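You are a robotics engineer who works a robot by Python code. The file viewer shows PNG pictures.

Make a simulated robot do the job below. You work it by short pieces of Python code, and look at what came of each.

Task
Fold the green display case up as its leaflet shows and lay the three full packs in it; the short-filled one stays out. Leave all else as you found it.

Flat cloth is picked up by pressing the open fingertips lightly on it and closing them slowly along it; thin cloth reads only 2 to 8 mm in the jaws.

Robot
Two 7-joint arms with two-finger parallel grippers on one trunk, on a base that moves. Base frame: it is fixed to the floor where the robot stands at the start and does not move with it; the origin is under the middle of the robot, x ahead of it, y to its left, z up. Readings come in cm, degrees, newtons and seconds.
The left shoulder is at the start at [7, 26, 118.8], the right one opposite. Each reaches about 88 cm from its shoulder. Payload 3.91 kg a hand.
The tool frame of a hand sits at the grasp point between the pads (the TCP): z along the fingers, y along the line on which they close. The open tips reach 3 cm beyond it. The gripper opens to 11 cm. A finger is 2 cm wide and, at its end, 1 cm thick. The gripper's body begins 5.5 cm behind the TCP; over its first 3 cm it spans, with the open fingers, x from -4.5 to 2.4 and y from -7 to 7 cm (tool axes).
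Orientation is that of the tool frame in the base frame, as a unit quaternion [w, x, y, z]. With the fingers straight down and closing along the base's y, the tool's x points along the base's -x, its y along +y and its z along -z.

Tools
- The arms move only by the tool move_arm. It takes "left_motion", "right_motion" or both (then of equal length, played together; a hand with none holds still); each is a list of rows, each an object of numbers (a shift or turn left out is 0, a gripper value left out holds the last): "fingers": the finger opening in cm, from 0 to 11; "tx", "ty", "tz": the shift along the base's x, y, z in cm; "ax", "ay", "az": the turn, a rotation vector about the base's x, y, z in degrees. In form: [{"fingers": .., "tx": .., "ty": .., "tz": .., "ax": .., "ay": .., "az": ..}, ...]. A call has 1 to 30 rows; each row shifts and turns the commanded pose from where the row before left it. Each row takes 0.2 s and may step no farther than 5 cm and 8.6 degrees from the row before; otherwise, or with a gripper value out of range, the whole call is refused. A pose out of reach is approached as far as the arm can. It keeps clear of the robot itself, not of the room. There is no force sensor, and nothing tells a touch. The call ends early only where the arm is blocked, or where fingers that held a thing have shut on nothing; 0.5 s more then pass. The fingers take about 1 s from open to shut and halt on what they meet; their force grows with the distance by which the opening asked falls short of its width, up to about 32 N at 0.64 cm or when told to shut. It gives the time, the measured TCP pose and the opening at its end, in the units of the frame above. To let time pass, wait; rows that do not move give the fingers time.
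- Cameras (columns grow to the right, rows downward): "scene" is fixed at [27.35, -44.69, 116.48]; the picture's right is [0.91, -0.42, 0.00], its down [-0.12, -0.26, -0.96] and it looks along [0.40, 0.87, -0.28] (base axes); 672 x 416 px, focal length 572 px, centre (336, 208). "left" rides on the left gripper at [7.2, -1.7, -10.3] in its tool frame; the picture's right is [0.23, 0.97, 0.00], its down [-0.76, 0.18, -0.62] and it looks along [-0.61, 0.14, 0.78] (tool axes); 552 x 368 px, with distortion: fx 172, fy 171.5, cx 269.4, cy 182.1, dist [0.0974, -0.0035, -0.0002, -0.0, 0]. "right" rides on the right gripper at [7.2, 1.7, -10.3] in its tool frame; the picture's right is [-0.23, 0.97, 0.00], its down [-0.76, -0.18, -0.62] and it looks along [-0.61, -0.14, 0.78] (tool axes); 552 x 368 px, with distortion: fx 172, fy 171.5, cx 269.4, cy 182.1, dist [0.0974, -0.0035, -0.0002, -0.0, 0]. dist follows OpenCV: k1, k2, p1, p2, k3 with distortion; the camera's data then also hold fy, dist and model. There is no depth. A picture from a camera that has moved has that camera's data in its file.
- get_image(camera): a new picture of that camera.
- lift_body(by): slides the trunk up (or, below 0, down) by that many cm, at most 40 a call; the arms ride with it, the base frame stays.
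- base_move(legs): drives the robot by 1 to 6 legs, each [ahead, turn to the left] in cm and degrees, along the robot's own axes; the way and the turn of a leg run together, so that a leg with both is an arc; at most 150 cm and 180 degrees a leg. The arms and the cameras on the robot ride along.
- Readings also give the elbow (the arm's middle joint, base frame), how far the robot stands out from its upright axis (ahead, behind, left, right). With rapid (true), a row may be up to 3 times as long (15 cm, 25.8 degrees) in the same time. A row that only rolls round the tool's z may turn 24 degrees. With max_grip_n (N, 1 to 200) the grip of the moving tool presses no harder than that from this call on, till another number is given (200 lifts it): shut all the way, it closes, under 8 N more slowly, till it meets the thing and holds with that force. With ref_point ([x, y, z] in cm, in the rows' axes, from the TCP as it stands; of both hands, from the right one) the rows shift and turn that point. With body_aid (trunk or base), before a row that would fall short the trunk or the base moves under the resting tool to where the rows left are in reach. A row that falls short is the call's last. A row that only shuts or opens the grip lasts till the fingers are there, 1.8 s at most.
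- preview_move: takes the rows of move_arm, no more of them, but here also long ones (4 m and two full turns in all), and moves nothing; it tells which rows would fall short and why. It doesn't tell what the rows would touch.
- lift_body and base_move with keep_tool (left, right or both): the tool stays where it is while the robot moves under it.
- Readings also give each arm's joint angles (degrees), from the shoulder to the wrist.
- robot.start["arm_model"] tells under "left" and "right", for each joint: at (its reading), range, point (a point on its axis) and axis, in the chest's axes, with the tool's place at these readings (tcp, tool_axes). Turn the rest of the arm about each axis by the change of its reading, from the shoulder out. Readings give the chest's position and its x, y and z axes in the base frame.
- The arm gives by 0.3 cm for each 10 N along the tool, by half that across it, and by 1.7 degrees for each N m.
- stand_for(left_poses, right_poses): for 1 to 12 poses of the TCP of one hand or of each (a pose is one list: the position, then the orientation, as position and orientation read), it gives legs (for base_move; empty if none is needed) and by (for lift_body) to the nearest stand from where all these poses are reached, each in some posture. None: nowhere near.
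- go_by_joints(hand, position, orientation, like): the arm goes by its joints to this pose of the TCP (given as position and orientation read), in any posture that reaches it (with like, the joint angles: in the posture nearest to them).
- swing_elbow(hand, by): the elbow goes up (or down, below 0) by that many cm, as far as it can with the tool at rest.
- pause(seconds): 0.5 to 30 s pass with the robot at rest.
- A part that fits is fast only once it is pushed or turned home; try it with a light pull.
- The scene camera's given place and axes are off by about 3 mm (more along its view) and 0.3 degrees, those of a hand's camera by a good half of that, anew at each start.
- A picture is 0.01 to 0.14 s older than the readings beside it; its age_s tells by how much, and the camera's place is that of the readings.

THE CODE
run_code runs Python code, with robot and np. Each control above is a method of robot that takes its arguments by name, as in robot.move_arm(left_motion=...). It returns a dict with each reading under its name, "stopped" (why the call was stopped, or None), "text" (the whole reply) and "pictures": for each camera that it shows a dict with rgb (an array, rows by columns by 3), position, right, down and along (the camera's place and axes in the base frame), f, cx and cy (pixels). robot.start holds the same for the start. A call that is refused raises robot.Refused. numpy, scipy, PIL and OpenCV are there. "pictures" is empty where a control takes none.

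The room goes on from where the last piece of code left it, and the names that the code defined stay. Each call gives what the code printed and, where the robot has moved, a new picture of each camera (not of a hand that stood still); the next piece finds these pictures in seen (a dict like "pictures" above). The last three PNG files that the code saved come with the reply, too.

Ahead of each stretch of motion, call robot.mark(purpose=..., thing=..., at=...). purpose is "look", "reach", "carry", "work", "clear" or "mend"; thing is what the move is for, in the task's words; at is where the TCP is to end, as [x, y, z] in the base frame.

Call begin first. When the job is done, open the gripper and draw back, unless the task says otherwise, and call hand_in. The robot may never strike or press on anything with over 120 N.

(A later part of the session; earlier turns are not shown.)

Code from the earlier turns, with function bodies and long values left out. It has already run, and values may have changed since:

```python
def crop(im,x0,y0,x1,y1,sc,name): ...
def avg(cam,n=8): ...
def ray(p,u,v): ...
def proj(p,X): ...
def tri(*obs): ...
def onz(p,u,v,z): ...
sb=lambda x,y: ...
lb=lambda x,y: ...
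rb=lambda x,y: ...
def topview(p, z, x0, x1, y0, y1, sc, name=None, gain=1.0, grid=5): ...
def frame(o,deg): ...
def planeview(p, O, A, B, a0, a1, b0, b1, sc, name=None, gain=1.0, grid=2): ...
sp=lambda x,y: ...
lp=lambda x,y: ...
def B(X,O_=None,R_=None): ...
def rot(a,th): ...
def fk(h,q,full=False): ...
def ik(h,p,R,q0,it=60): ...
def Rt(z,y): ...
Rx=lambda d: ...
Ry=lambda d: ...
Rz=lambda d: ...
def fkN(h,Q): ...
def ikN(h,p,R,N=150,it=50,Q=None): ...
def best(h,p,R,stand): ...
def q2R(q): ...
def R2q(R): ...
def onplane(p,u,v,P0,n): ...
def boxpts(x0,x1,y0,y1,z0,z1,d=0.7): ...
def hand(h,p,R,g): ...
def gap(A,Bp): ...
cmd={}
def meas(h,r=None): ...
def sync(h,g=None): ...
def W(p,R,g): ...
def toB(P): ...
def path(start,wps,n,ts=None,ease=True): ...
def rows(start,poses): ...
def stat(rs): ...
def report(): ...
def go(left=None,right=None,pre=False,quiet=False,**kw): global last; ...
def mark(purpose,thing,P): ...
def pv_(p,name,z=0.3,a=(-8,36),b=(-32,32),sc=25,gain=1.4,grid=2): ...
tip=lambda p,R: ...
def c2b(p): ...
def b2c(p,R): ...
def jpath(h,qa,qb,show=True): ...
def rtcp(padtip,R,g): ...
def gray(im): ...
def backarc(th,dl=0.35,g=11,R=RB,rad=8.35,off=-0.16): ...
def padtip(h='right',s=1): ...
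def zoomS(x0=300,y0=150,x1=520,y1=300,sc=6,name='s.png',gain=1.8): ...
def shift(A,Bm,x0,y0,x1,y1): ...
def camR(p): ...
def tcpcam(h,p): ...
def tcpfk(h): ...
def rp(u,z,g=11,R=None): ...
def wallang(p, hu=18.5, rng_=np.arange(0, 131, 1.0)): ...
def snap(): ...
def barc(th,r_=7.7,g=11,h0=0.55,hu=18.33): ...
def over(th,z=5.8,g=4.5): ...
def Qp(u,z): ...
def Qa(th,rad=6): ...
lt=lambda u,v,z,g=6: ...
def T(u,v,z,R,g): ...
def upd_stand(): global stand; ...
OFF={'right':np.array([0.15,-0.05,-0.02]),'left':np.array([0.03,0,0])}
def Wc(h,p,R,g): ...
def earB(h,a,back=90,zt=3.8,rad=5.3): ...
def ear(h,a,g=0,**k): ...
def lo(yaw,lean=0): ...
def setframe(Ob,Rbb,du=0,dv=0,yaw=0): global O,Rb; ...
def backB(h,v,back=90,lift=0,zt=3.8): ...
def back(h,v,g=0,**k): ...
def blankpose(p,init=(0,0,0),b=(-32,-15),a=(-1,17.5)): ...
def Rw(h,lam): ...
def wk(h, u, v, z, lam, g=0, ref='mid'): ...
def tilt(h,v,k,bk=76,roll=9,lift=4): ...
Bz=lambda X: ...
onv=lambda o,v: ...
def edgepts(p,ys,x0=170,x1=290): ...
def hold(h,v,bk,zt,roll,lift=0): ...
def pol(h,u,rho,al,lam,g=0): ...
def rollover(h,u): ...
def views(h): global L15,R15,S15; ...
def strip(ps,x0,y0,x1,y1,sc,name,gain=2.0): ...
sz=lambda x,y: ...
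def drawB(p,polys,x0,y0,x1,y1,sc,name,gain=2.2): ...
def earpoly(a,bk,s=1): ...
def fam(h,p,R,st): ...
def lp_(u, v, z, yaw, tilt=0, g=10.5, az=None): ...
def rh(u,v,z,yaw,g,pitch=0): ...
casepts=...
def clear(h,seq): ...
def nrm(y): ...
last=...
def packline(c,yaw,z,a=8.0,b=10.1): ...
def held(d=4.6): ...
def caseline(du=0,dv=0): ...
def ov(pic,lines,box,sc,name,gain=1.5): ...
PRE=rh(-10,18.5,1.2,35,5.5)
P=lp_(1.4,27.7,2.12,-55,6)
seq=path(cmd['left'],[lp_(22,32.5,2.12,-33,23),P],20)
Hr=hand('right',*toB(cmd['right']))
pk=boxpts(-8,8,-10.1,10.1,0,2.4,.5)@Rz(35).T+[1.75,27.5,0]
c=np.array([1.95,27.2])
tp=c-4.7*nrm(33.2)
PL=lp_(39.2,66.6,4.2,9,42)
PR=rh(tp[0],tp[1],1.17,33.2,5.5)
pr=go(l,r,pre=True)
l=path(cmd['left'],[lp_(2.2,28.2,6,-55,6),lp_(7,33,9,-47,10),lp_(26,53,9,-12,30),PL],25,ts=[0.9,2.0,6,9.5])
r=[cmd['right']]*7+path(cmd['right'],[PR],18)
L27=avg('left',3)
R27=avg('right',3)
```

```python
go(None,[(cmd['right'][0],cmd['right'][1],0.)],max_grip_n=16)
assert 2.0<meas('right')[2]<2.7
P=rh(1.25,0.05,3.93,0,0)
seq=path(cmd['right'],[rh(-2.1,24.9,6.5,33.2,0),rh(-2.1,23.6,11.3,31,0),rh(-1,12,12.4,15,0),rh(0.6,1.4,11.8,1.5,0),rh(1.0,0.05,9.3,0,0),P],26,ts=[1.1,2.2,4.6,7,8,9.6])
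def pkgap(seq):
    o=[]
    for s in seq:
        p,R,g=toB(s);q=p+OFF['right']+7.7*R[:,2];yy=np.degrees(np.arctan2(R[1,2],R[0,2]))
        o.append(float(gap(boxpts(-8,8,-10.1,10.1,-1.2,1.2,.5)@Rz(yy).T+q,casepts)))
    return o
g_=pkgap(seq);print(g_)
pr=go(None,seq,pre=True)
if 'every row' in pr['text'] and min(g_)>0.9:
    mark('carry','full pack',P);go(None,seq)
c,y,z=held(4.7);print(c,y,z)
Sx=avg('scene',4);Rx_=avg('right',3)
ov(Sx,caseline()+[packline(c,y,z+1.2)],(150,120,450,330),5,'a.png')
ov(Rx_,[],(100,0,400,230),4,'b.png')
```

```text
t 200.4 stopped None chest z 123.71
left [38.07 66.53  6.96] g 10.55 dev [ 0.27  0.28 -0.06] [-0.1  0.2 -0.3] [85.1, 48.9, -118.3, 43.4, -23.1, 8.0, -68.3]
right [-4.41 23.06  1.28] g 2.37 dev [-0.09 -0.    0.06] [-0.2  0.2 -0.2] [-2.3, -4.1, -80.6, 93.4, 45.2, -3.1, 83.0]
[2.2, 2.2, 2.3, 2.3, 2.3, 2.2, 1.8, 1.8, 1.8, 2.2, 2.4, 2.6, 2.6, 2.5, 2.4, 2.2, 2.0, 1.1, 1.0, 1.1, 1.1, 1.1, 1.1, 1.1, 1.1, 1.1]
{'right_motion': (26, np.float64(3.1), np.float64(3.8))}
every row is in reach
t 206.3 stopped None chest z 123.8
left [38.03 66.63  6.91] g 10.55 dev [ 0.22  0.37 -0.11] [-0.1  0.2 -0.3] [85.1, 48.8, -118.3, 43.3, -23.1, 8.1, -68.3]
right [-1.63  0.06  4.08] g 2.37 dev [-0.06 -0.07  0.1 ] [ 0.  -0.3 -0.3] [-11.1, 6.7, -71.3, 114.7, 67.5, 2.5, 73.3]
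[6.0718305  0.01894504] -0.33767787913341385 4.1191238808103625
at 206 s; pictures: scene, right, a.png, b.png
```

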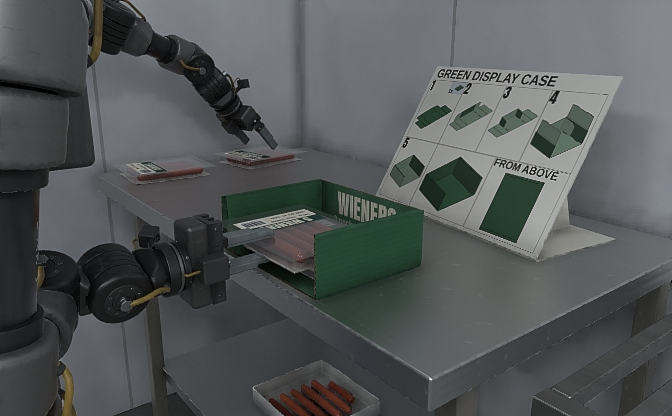

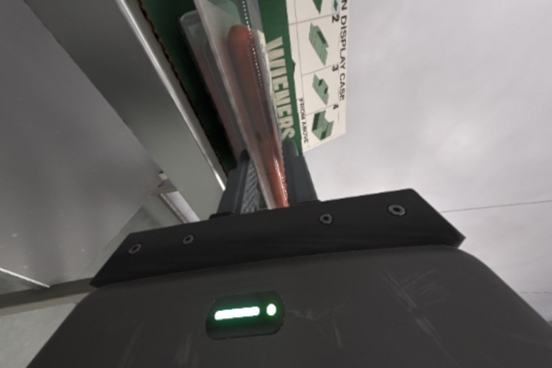

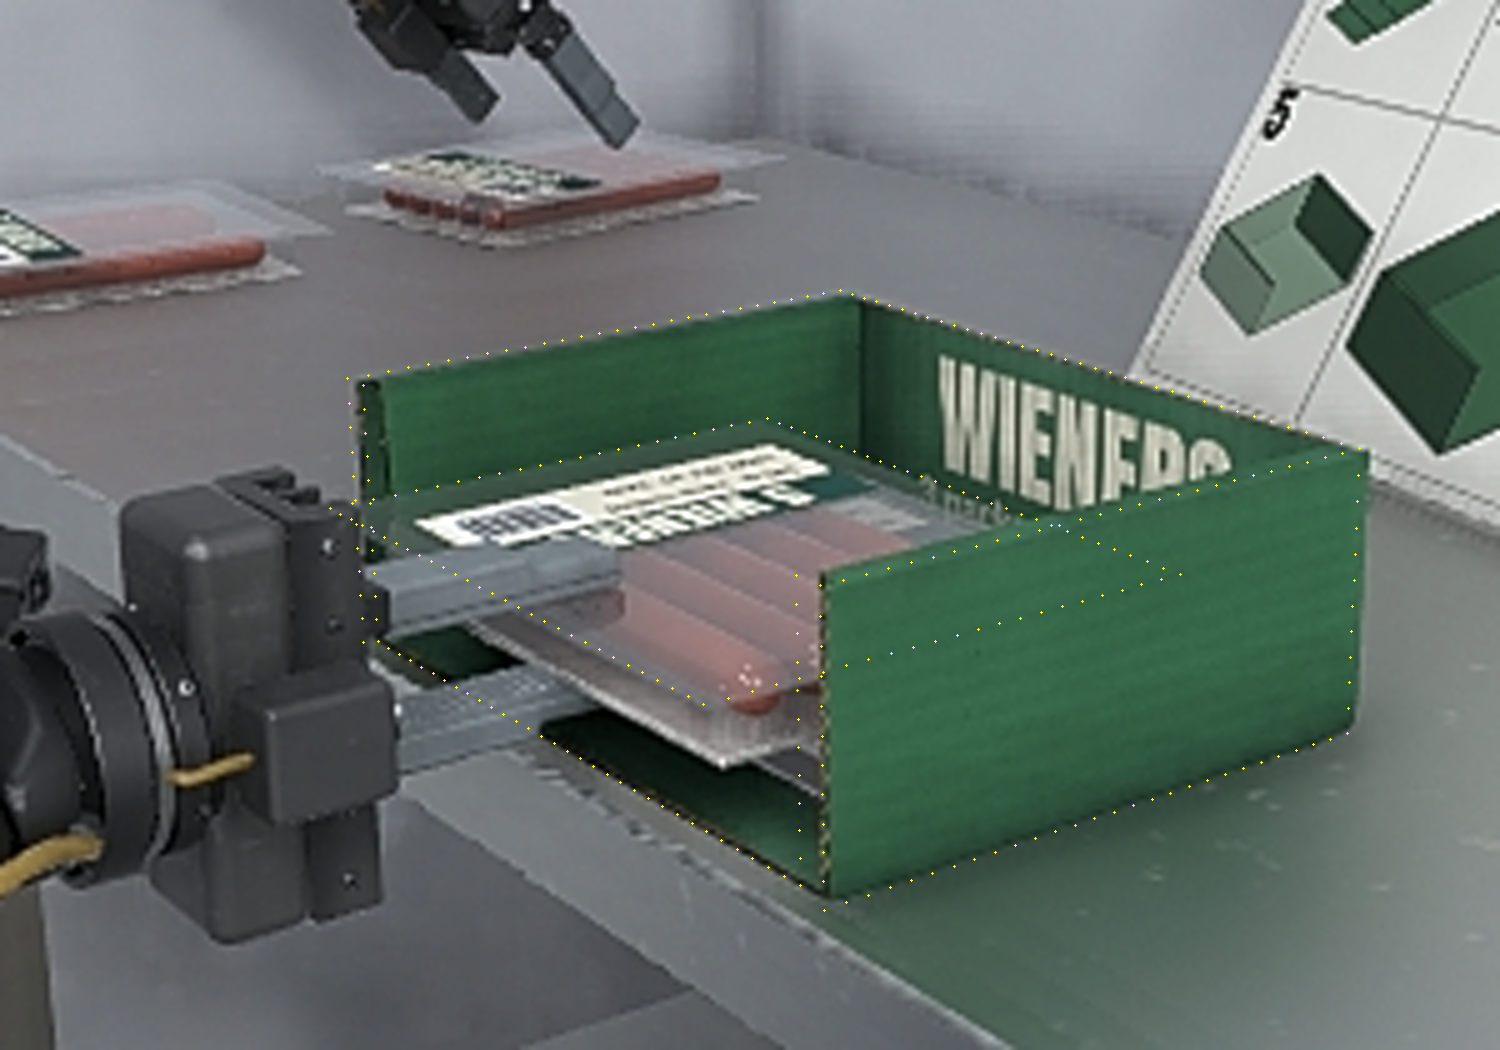

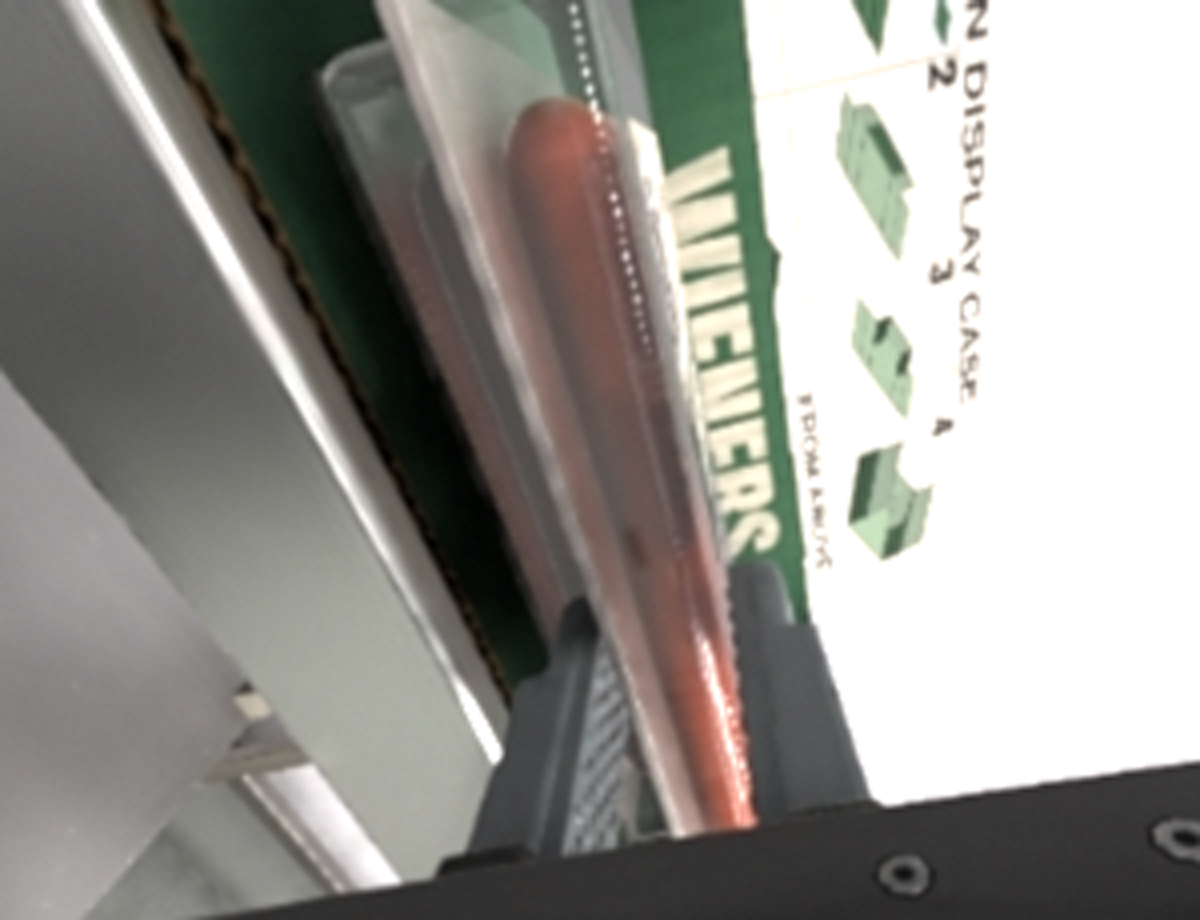

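```python
def release_push(z,uend,v=0.0,n=7):
    a=rh(1.25,0.05,z,0,3.8);b=rh(-3.0,v,z+0.35,0,3.8)
    mark('clear','full pack',b);go(None,[a]+path(a,[b],4))
    assert not last['stopped']
    P=rh(uend,v,z+0.68,0,0);mark('carry','full pack',P)
    s=[rh(-3.0+0.04*i,v,z+0.35+0.066*i,0,0) for i in range(1,6)]
    go(None,s+path(s[-1],[P],n))
release_push(3.93,1.8,-0.1)
Sx=avg('scene',4);Rx_=avg('right',3)
ov(Sx,caseline()+[packline(np.array([9.9,-0.1]),0,5.15)],(150,120,450,330),5,'a.png')
ov(Rx_,[],(100,0,400,230),4,'b.png')
```

```text
t 208.0 stopped None chest z 123.8
left [38.01 66.63  6.92] g 10.55 dev [ 0.2   0.38 -0.1 ] [-0.1  0.2 -0.3] [85.0, 48.8, -118.3, 43.3, -23.1, 8.1, -68.3]
right [-5.79 -0.1   4.44] g 3.78 dev [ 0.03 -0.08  0.11] [ 0.1 -0.2 -0.3] [-16.2, 7.9, -73.9, 117.7, 68.2, 7.4, 70.9]
t 212.1 stopped None chest z 123.86
left [38.   66.62  6.93] g 10.55 dev [ 0.2   0.37 -0.09] [-0.1  0.2 -0.3] [84.9, 48.8, -118.3, 43.1, -23.0, 8.2, -68.3]
right [-1.13 -0.23  4.78] g 0.0 dev [-0.11 -0.21  0.12] [ 0.  -0.3 -0.3] [-10.6, 6.6, -70.9, 116.0, 67.2, 1.3, 72.0]
at 212 s; pictures: scene, right, a.png, b.png
```

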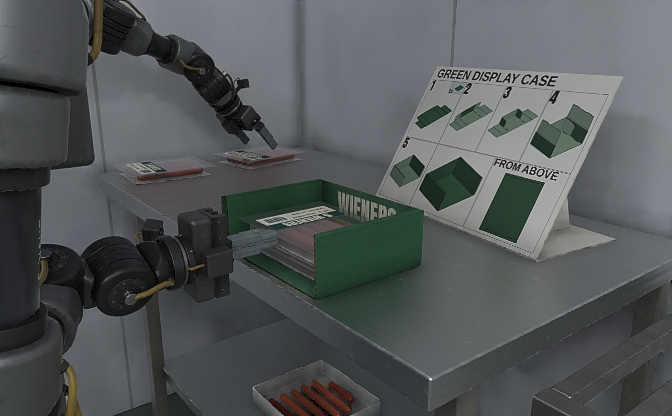

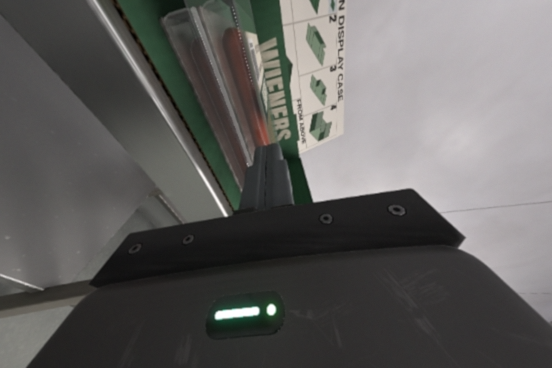

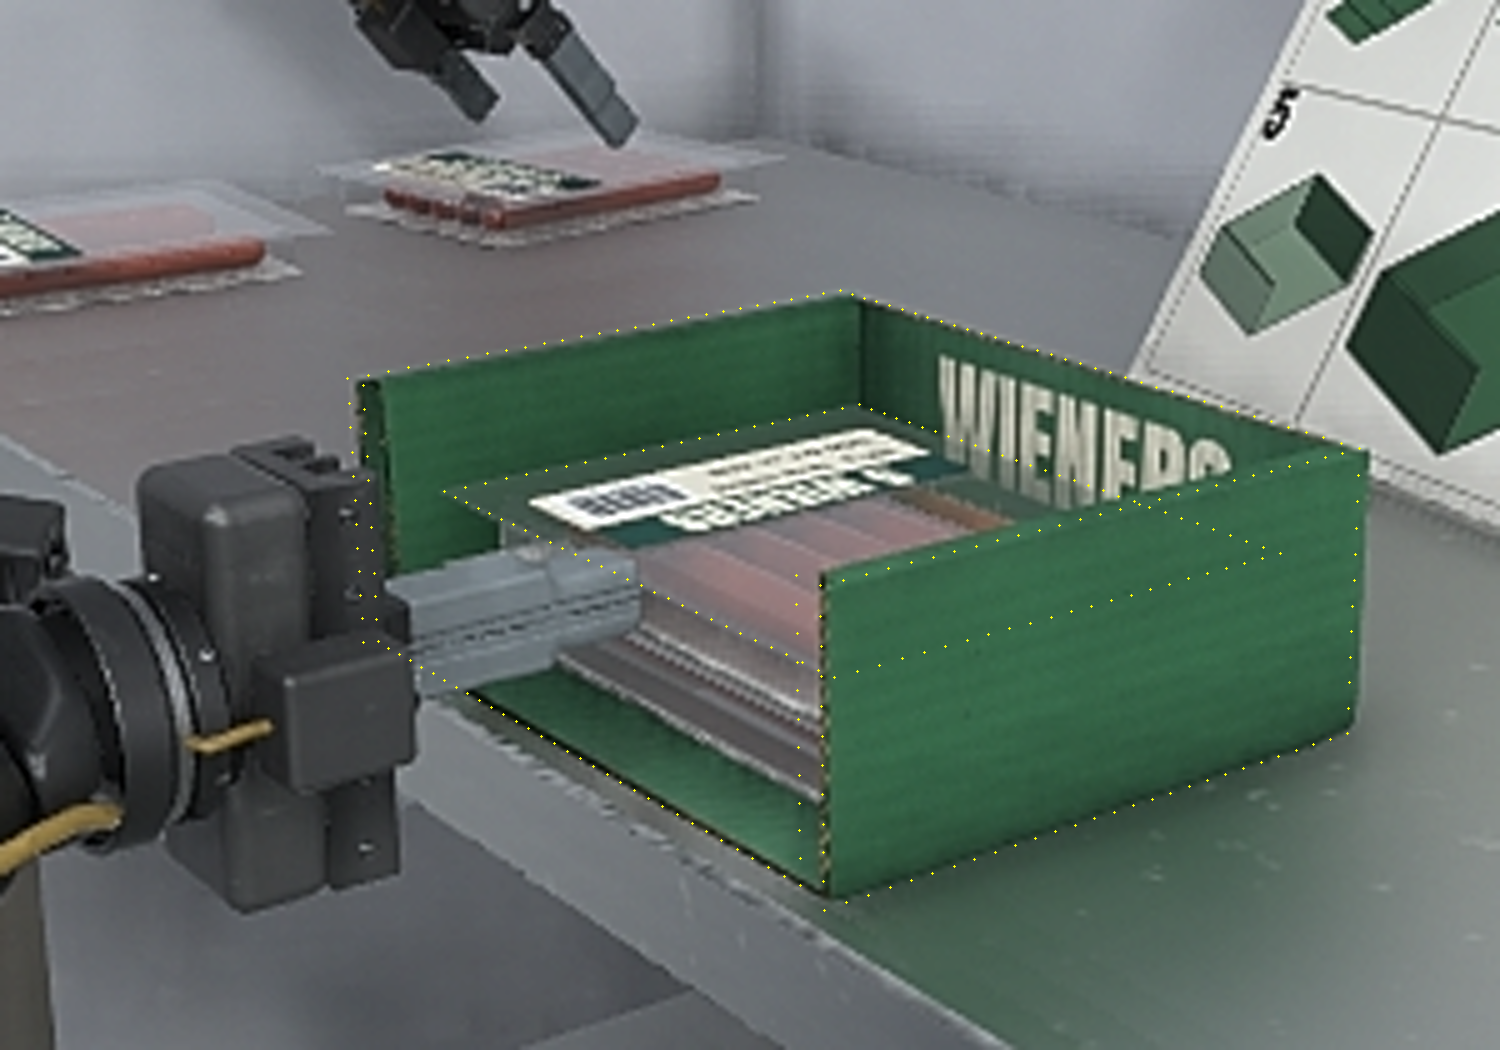

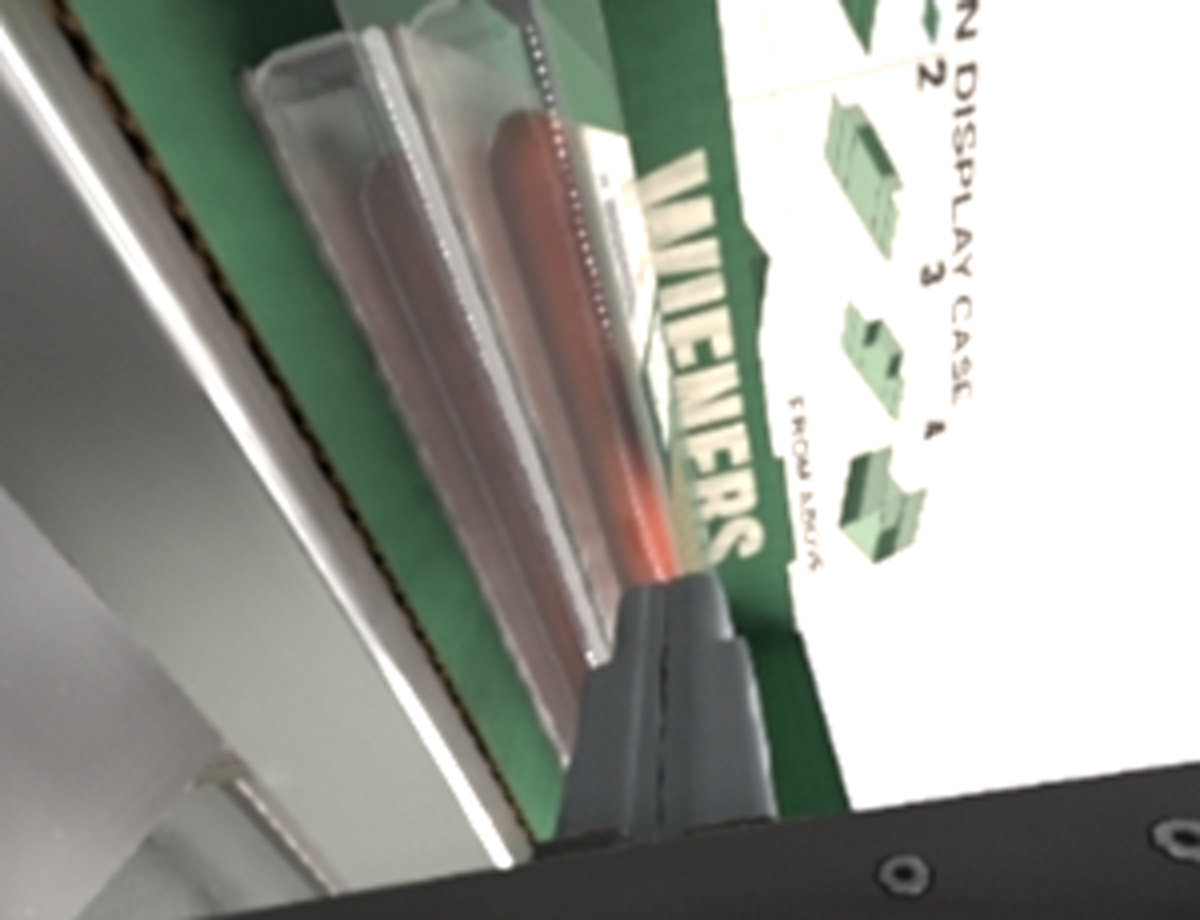

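```python
r=path(cmd['right'],[rh(-5,1.2,4.0,3,1),rh(-9.3,9,2.4,19,3.5),PRE],13)
PL=lp_(39.45,66.9,2.22,6.9,42)
l=[cmd['left']]*7+path(cmd['left'],[PL],6)
pr=go(l,r,pre=True)
if 'every row' in pr['text']:
    mark('reach','full pack',PL);go(l,r)
    L28=avg('left',3);pv_(L28,'a.png',2.4,(26,56),(52,84),28,1.5,2)
P=lp_(1.3,27.85,2.12,-55,6)
seq=path(cmd['left'],[lp_(35,50.5,2.17,-10,33),lp_(20,35.5,2.13,-35,21),P],26)
P4=boxpts(3,24,59,75.7,2,2.4,.5);o=[]
for s in seq:
    p,R,g=toB(s);e=p+R@[-1,0,3];yy=np.degrees(np.arctan2(R[1,0],R[0,0]));q=np.r_[e[:2]+0.5*nrm(yy),0]
    pk=boxpts(-10.1,10.1,-8,8,2,2.4,.5)@Rz(yy).T+q;o.append((round(yy),float(gap(pk,P4)),float(gap(pk,casepts))))
print(o);pr=go(seq,pre=True)
```

```text
{'left_motion': (13, np.float64(0.5), np.float64(0.5)), 'right_motion': (13, np.float64(3.4), np.float64(5.7))}
every row is in reach
t 215.2 stopped None chest z 123.6
left [38.28 66.88  5.51] g 10.54 dev [0.24 0.28 0.47] [ 0.  -0.2 -0. ] [81.4, 46.6, -118.3, 36.9, -19.7, 12.6, -69.5]
right [-12.39  16.71   1.39] g 5.49 dev [-0.11 -0.15  0.14] [-0.  -0.1 -0.3] [-9.1, 7.5, -86.4, 105.9, 48.4, 1.4, 78.4]
[(6, 4.7, 46.0), (5, 4.5, 45.1), (4, 4.4, 44.0), (2, 4.2, 42.8), (1, 4.0, 41.3), (-1, 3.6, 39.6), (-4, 3.1, 37.7), (-6, 2.8, 35.5), (-9, 2.6, 33.2), (-12, 2.6, 30.9), (-16, 3.1, 28.1), (-21, 4.9, 24.9), (-25, 7.0, 21.3), (-29, 9.0, 17.4), (-33, 10.7, 13.4), (-37, 12.3, 10.1), (-40, 13.7, 7.8), (-43, 14.8, 6.4), (-45, 15.8, 5.3), (-47, 16.6, 4.5), (-49, 17.2, 3.8), (-51, 17.7, 3.3), (-52, 18.1, 2.9), (-53, 18.4, 2.6), (-54, 18.6, 2.3), (-55, 18.9, 2.1)]
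{'left_motion': (26, np.float64(3.8), np.float64(4.7))}
every row is in reach
at 215 s; pictures: scene, right, left, a.png
```

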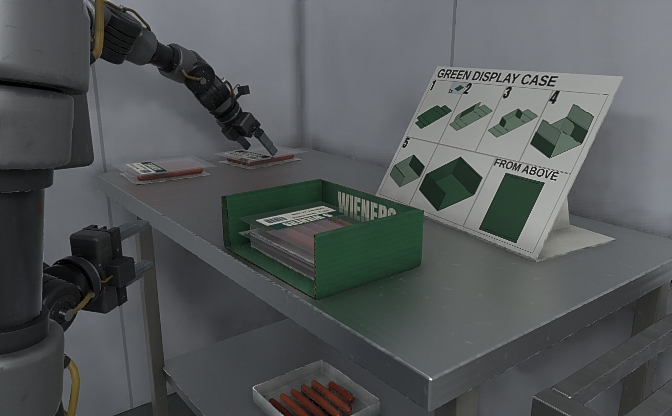

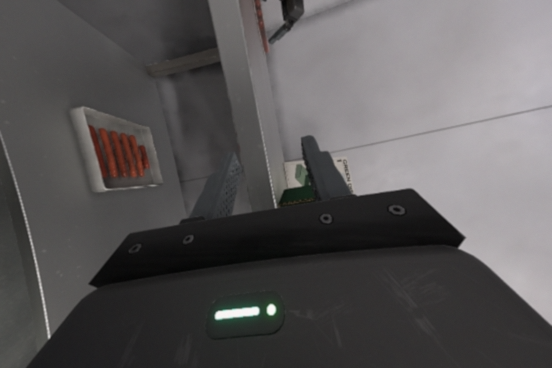

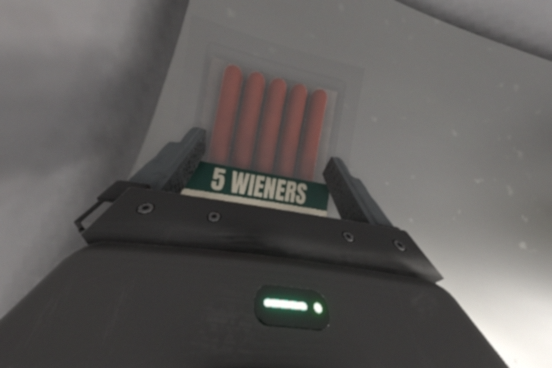

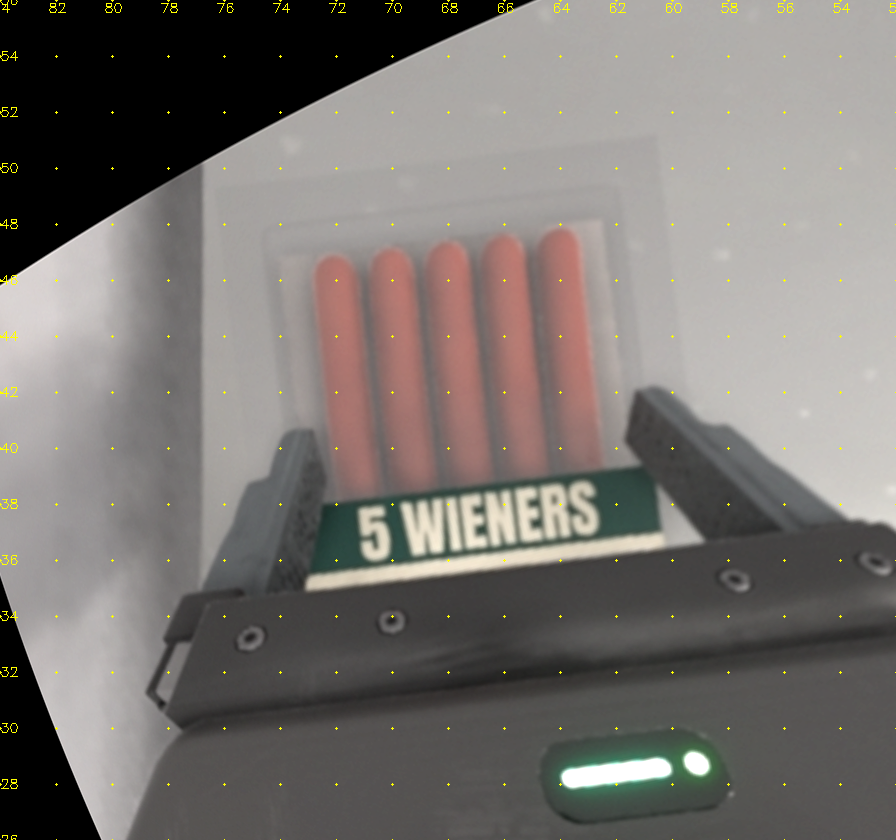

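```python
P=lp_(1.2,27.9,2.12,-55,6)
seq=path(cmd['left'],[lp_(37,50,2.27,-9,34),lp_(21,35,2.17,-35,21),P],26)
print(stat(rows(cmd['left'],seq)))
mark('carry','full pack',P); go(seq)
L29=avg('left',3);pv_(L29,'a.png',2.4,(-14,18),(10,44),26,1.5,2)
Sx=avg('scene',4);ov(Sx,[packline(np.array([1.75,27.5]),35.3,2.4)],(90,110,450,330),4,'b.png')
```

```text
(26, np.float64(3.9), np.float64(4.9))
t 220.8 stopped None chest z 123.59
left [ 1.95 27.39  5.56] g 10.56 dev [0.51 0.2  0.43] [-0.1 -0.1 -0. ] [99.5, 35.7, -123.5, 135.0, -59.4, -17.5, -49.9]
right [-12.38  16.73   1.4 ] g 5.49 dev [-0.1  -0.13  0.15] [ 0.  -0.1 -0.1] [-9.1, 7.5, -86.5, 105.9, 48.4, 1.4, 78.4]
at 221 s; pictures: scene, left, a.png, b.png
```

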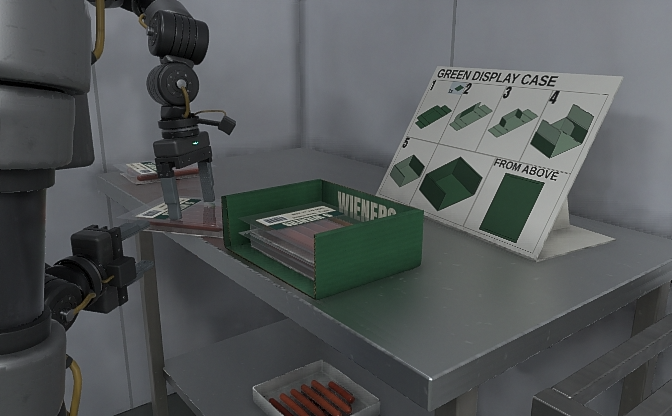

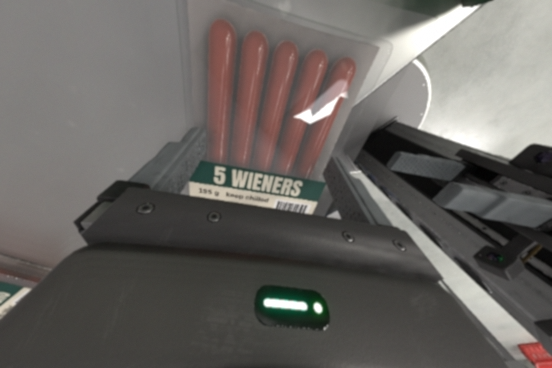

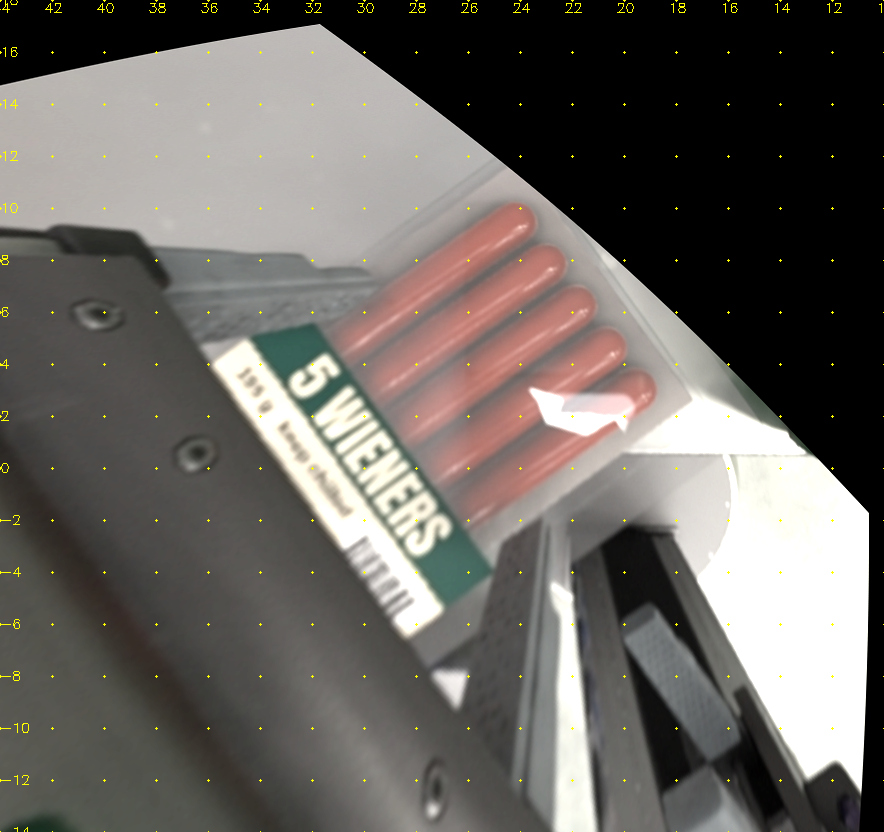

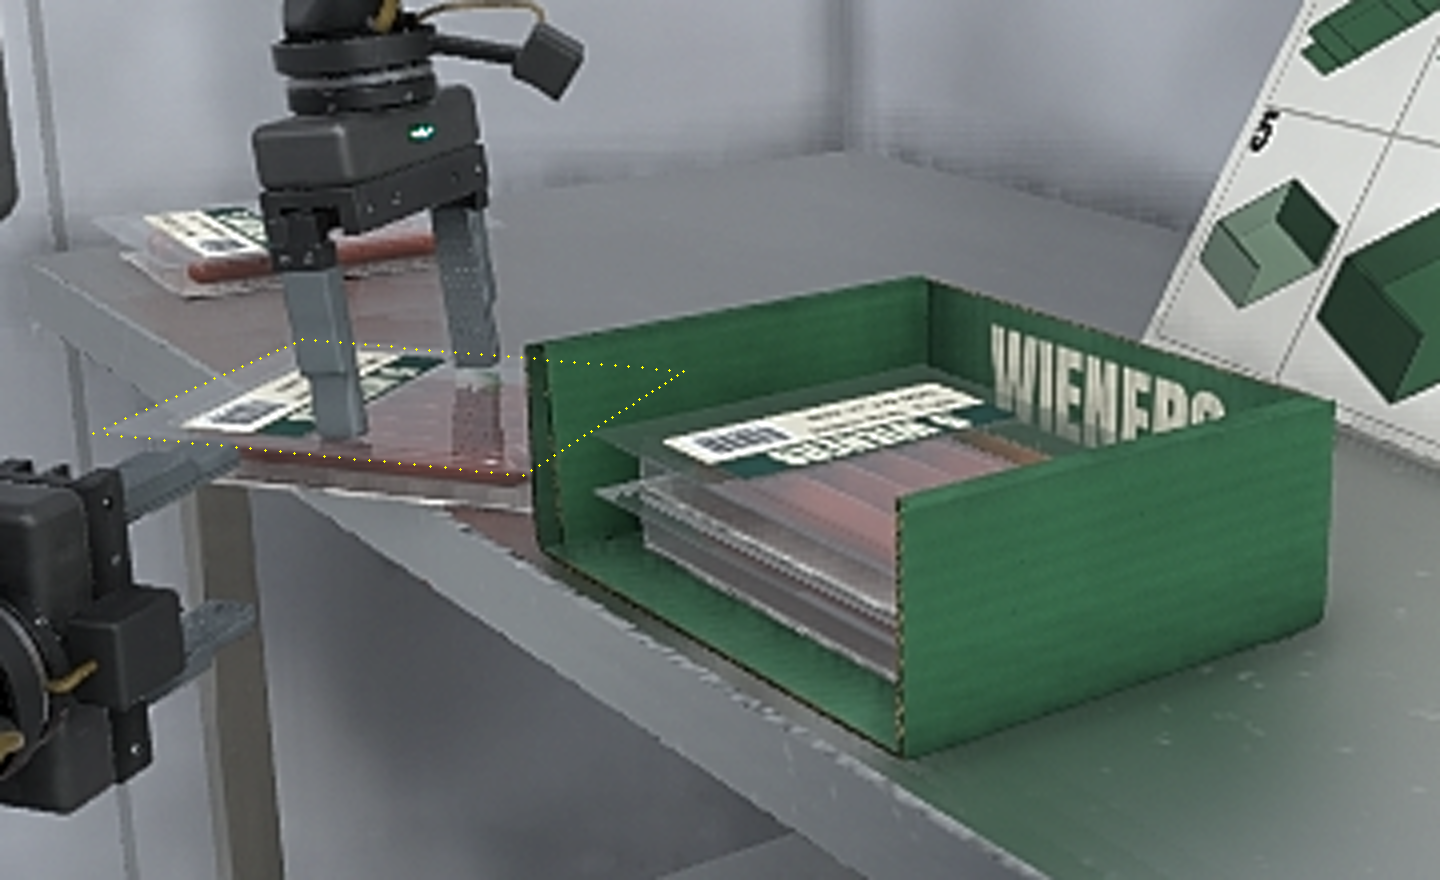

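```python
c=np.array([2.0,27.45]);tp=c-4.85*nrm(35.5);print(tp)
PL=lp_(6,43,21,-48,6)
l=path(cmd['left'],[lp_(1.8,28.6,7,-55,6),PL],13,ts=[1.5,5])
PR=rh(tp[0]-0.05,tp[1],1.15,35.5,5.5)
r=[cmd['right']]*4+path(cmd['right'],[PR],9)
print([float(gap(hand('left',*toB(a)),hand('right',*toB(b)))) for a,b in zip(l,r)])
pr=go(l,r,pre=True)
if 'every row' in pr['text']:
    mark('reach','full pack',PR); go(l,r)
    S21=zoomS(90,110,450,330,4)
    R30=avg('right',3);crop(np.clip(R30['rgb']*1.4,0,255).astype(np.uint8),150,10,400,230,4,'b.png')
```

```text
[-1.94846026 24.63359066]
[7.5, 7.6, 7.9, 8.5, 8.7, 9.6, 11.2, 13.1, 15.1, 16.9, 18.4, 19.6, 20.5]
{'left_motion': (13, np.float64(3.4), np.float64(1.2)), 'right_motion': (13, np.float64(1.8), np.float64(0.1))}
every row is in reach
t 223.9 stopped None chest z 123.7
left [ 6.48 42.63 24.05] g 10.55 dev [0.17 0.29 0.04] [ 0.1 -0.  -0.1] [132.8, 60.7, -122.0, 127.0, -77.3, 17.7, -72.0]
right [-4.38 22.96  1.28] g 5.49 dev [-0.12 -0.01  0.08] [ 0.1 -0.2 -0.3] [-0.8, -2.5, -81.2, 94.3, 43.6, -3.9, 84.6]
at 224 s; pictures: scene, right, left, s.png, b.png
```

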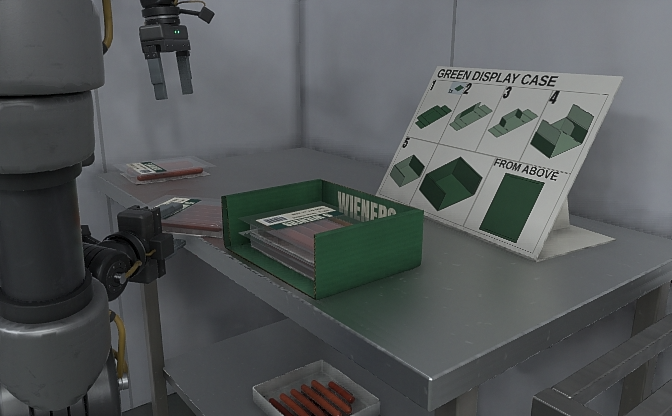

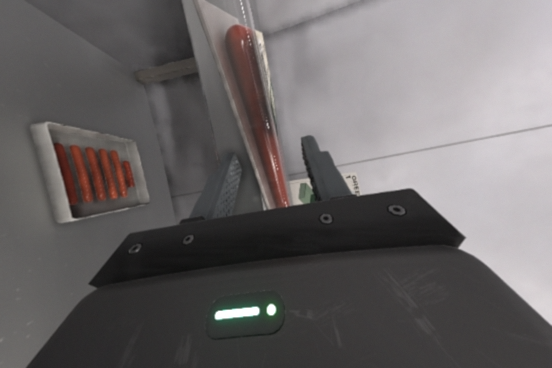

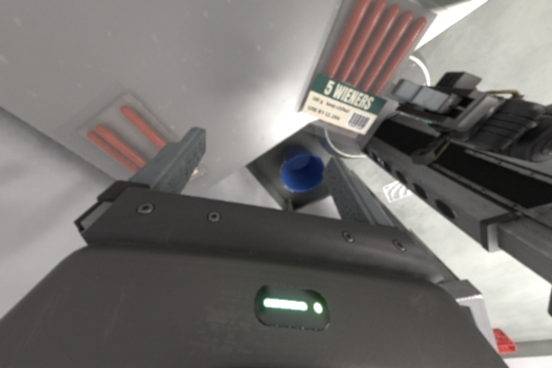

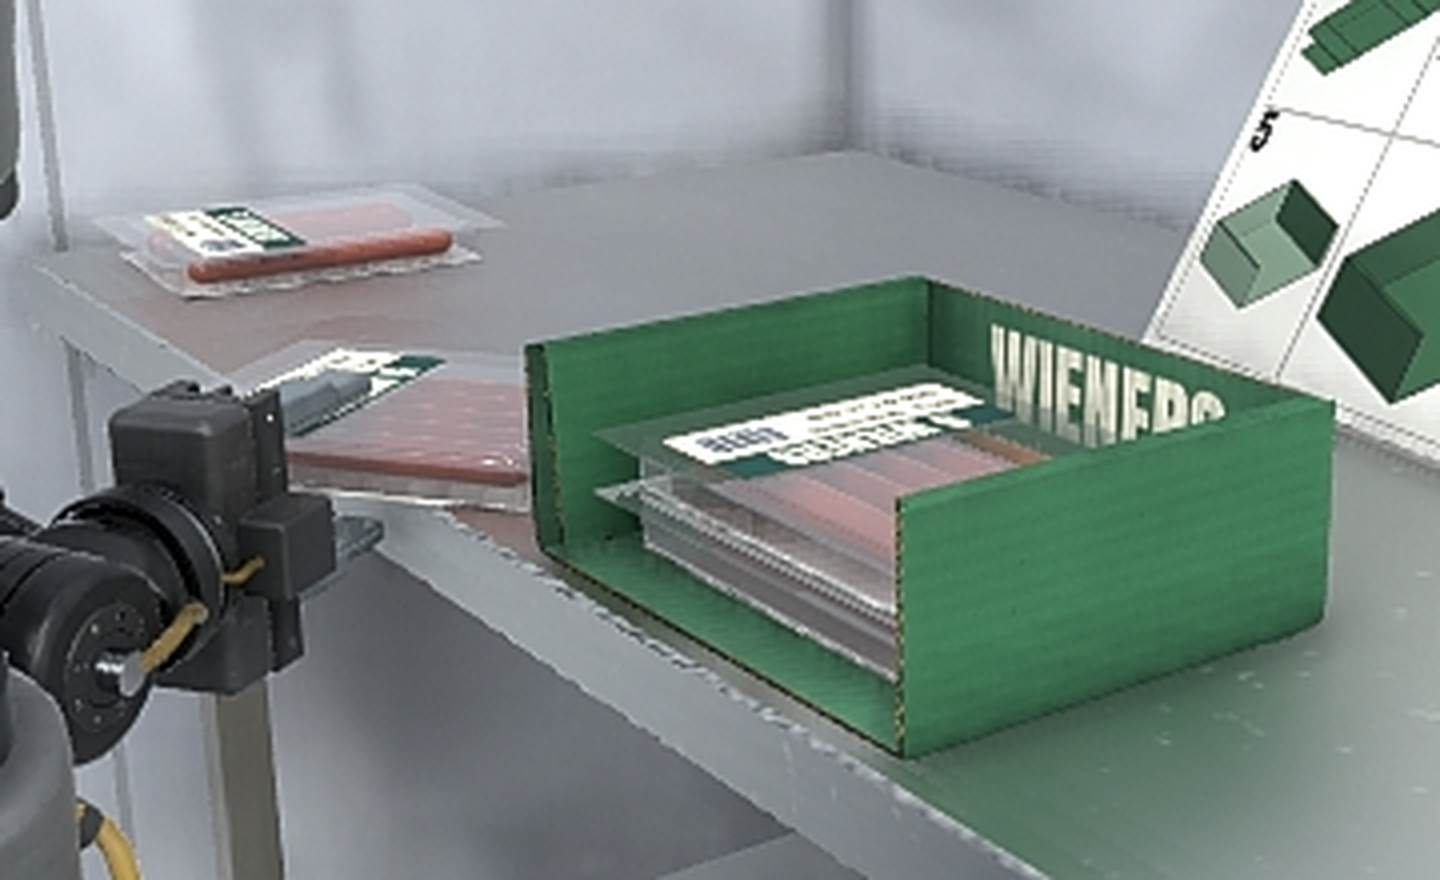

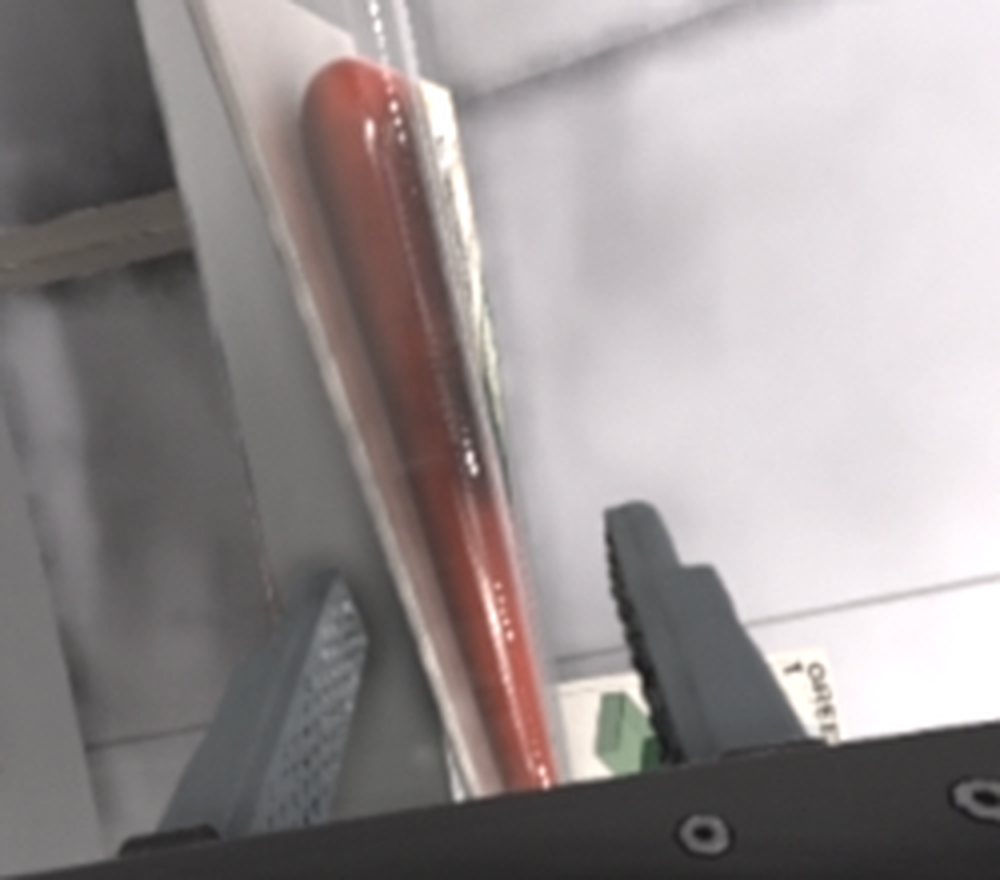

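```python
go(None,[(cmd['right'][0],cmd['right'][1],0.)],max_grip_n=16)
assert 2.0<meas('right')[2]<2.7
P=rh(1.2,0.05,6.3,0,0)
seq=path(cmd['right'],[rh(-2.1,24.9,6.5,35.5,0),rh(-2.1,23.6,11.3,33,0),rh(-1,12,12.4,16,0),rh(0.6,1.4,11.8,1.5,0),rh(1.0,0.05,9.3,0,0),P],25,ts=[1.1,2.2,4.6,7,8,9.0])
g_=pkgap(seq);print(g_)
pr=go(None,seq,pre=True)
if 'every row' in pr['text'] and min(g_)>0.9:
    mark('carry','full pack',P);go(None,seq)
c,y,z=held(4.8);print(c,y,z)
Sx=avg('scene',4);Rx_=avg('right',3)
ov(Sx,caseline()+[packline(c,y,z+1.2)],(150,120,450,330),5,'a.png')
ov(Rx_,[],(100,0,400,230),4,'b.png')
```

```text
t 225.6 stopped None chest z 123.69
left [ 6.49 42.62 24.03] g 10.55 dev [0.18 0.28 0.02] [ 0.1  0.1 -0.1] [132.8, 60.7, -122.0, 127.1, -77.3, 17.7, -71.9]
right [-4.31 22.93  1.2 ] g 2.35 dev [-0.05 -0.05  0.  ] [-0.1 -0.1 -0.2] [-0.8, -2.6, -81.1, 94.2, 43.5, -4.0, 84.5]
[2.3, 2.4, 2.4, 2.4, 2.5, 2.4, 2.0, 1.8, 1.8, 2.2, 2.4, 2.6, 2.6, 2.5, 2.4, 2.3, 2.1, 1.5, 0.9, 1.1, 1.1, 1.1, 1.1, 1.1, 1.1]
{'right_motion': (25, np.float64(3.1), np.float64(4.0))}
every row is in reach
[ 2.05636271 27.43556456] 35.325929112823076 1.2077414862260885
at 226 s; pictures: scene, right, a.png, b.png
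```

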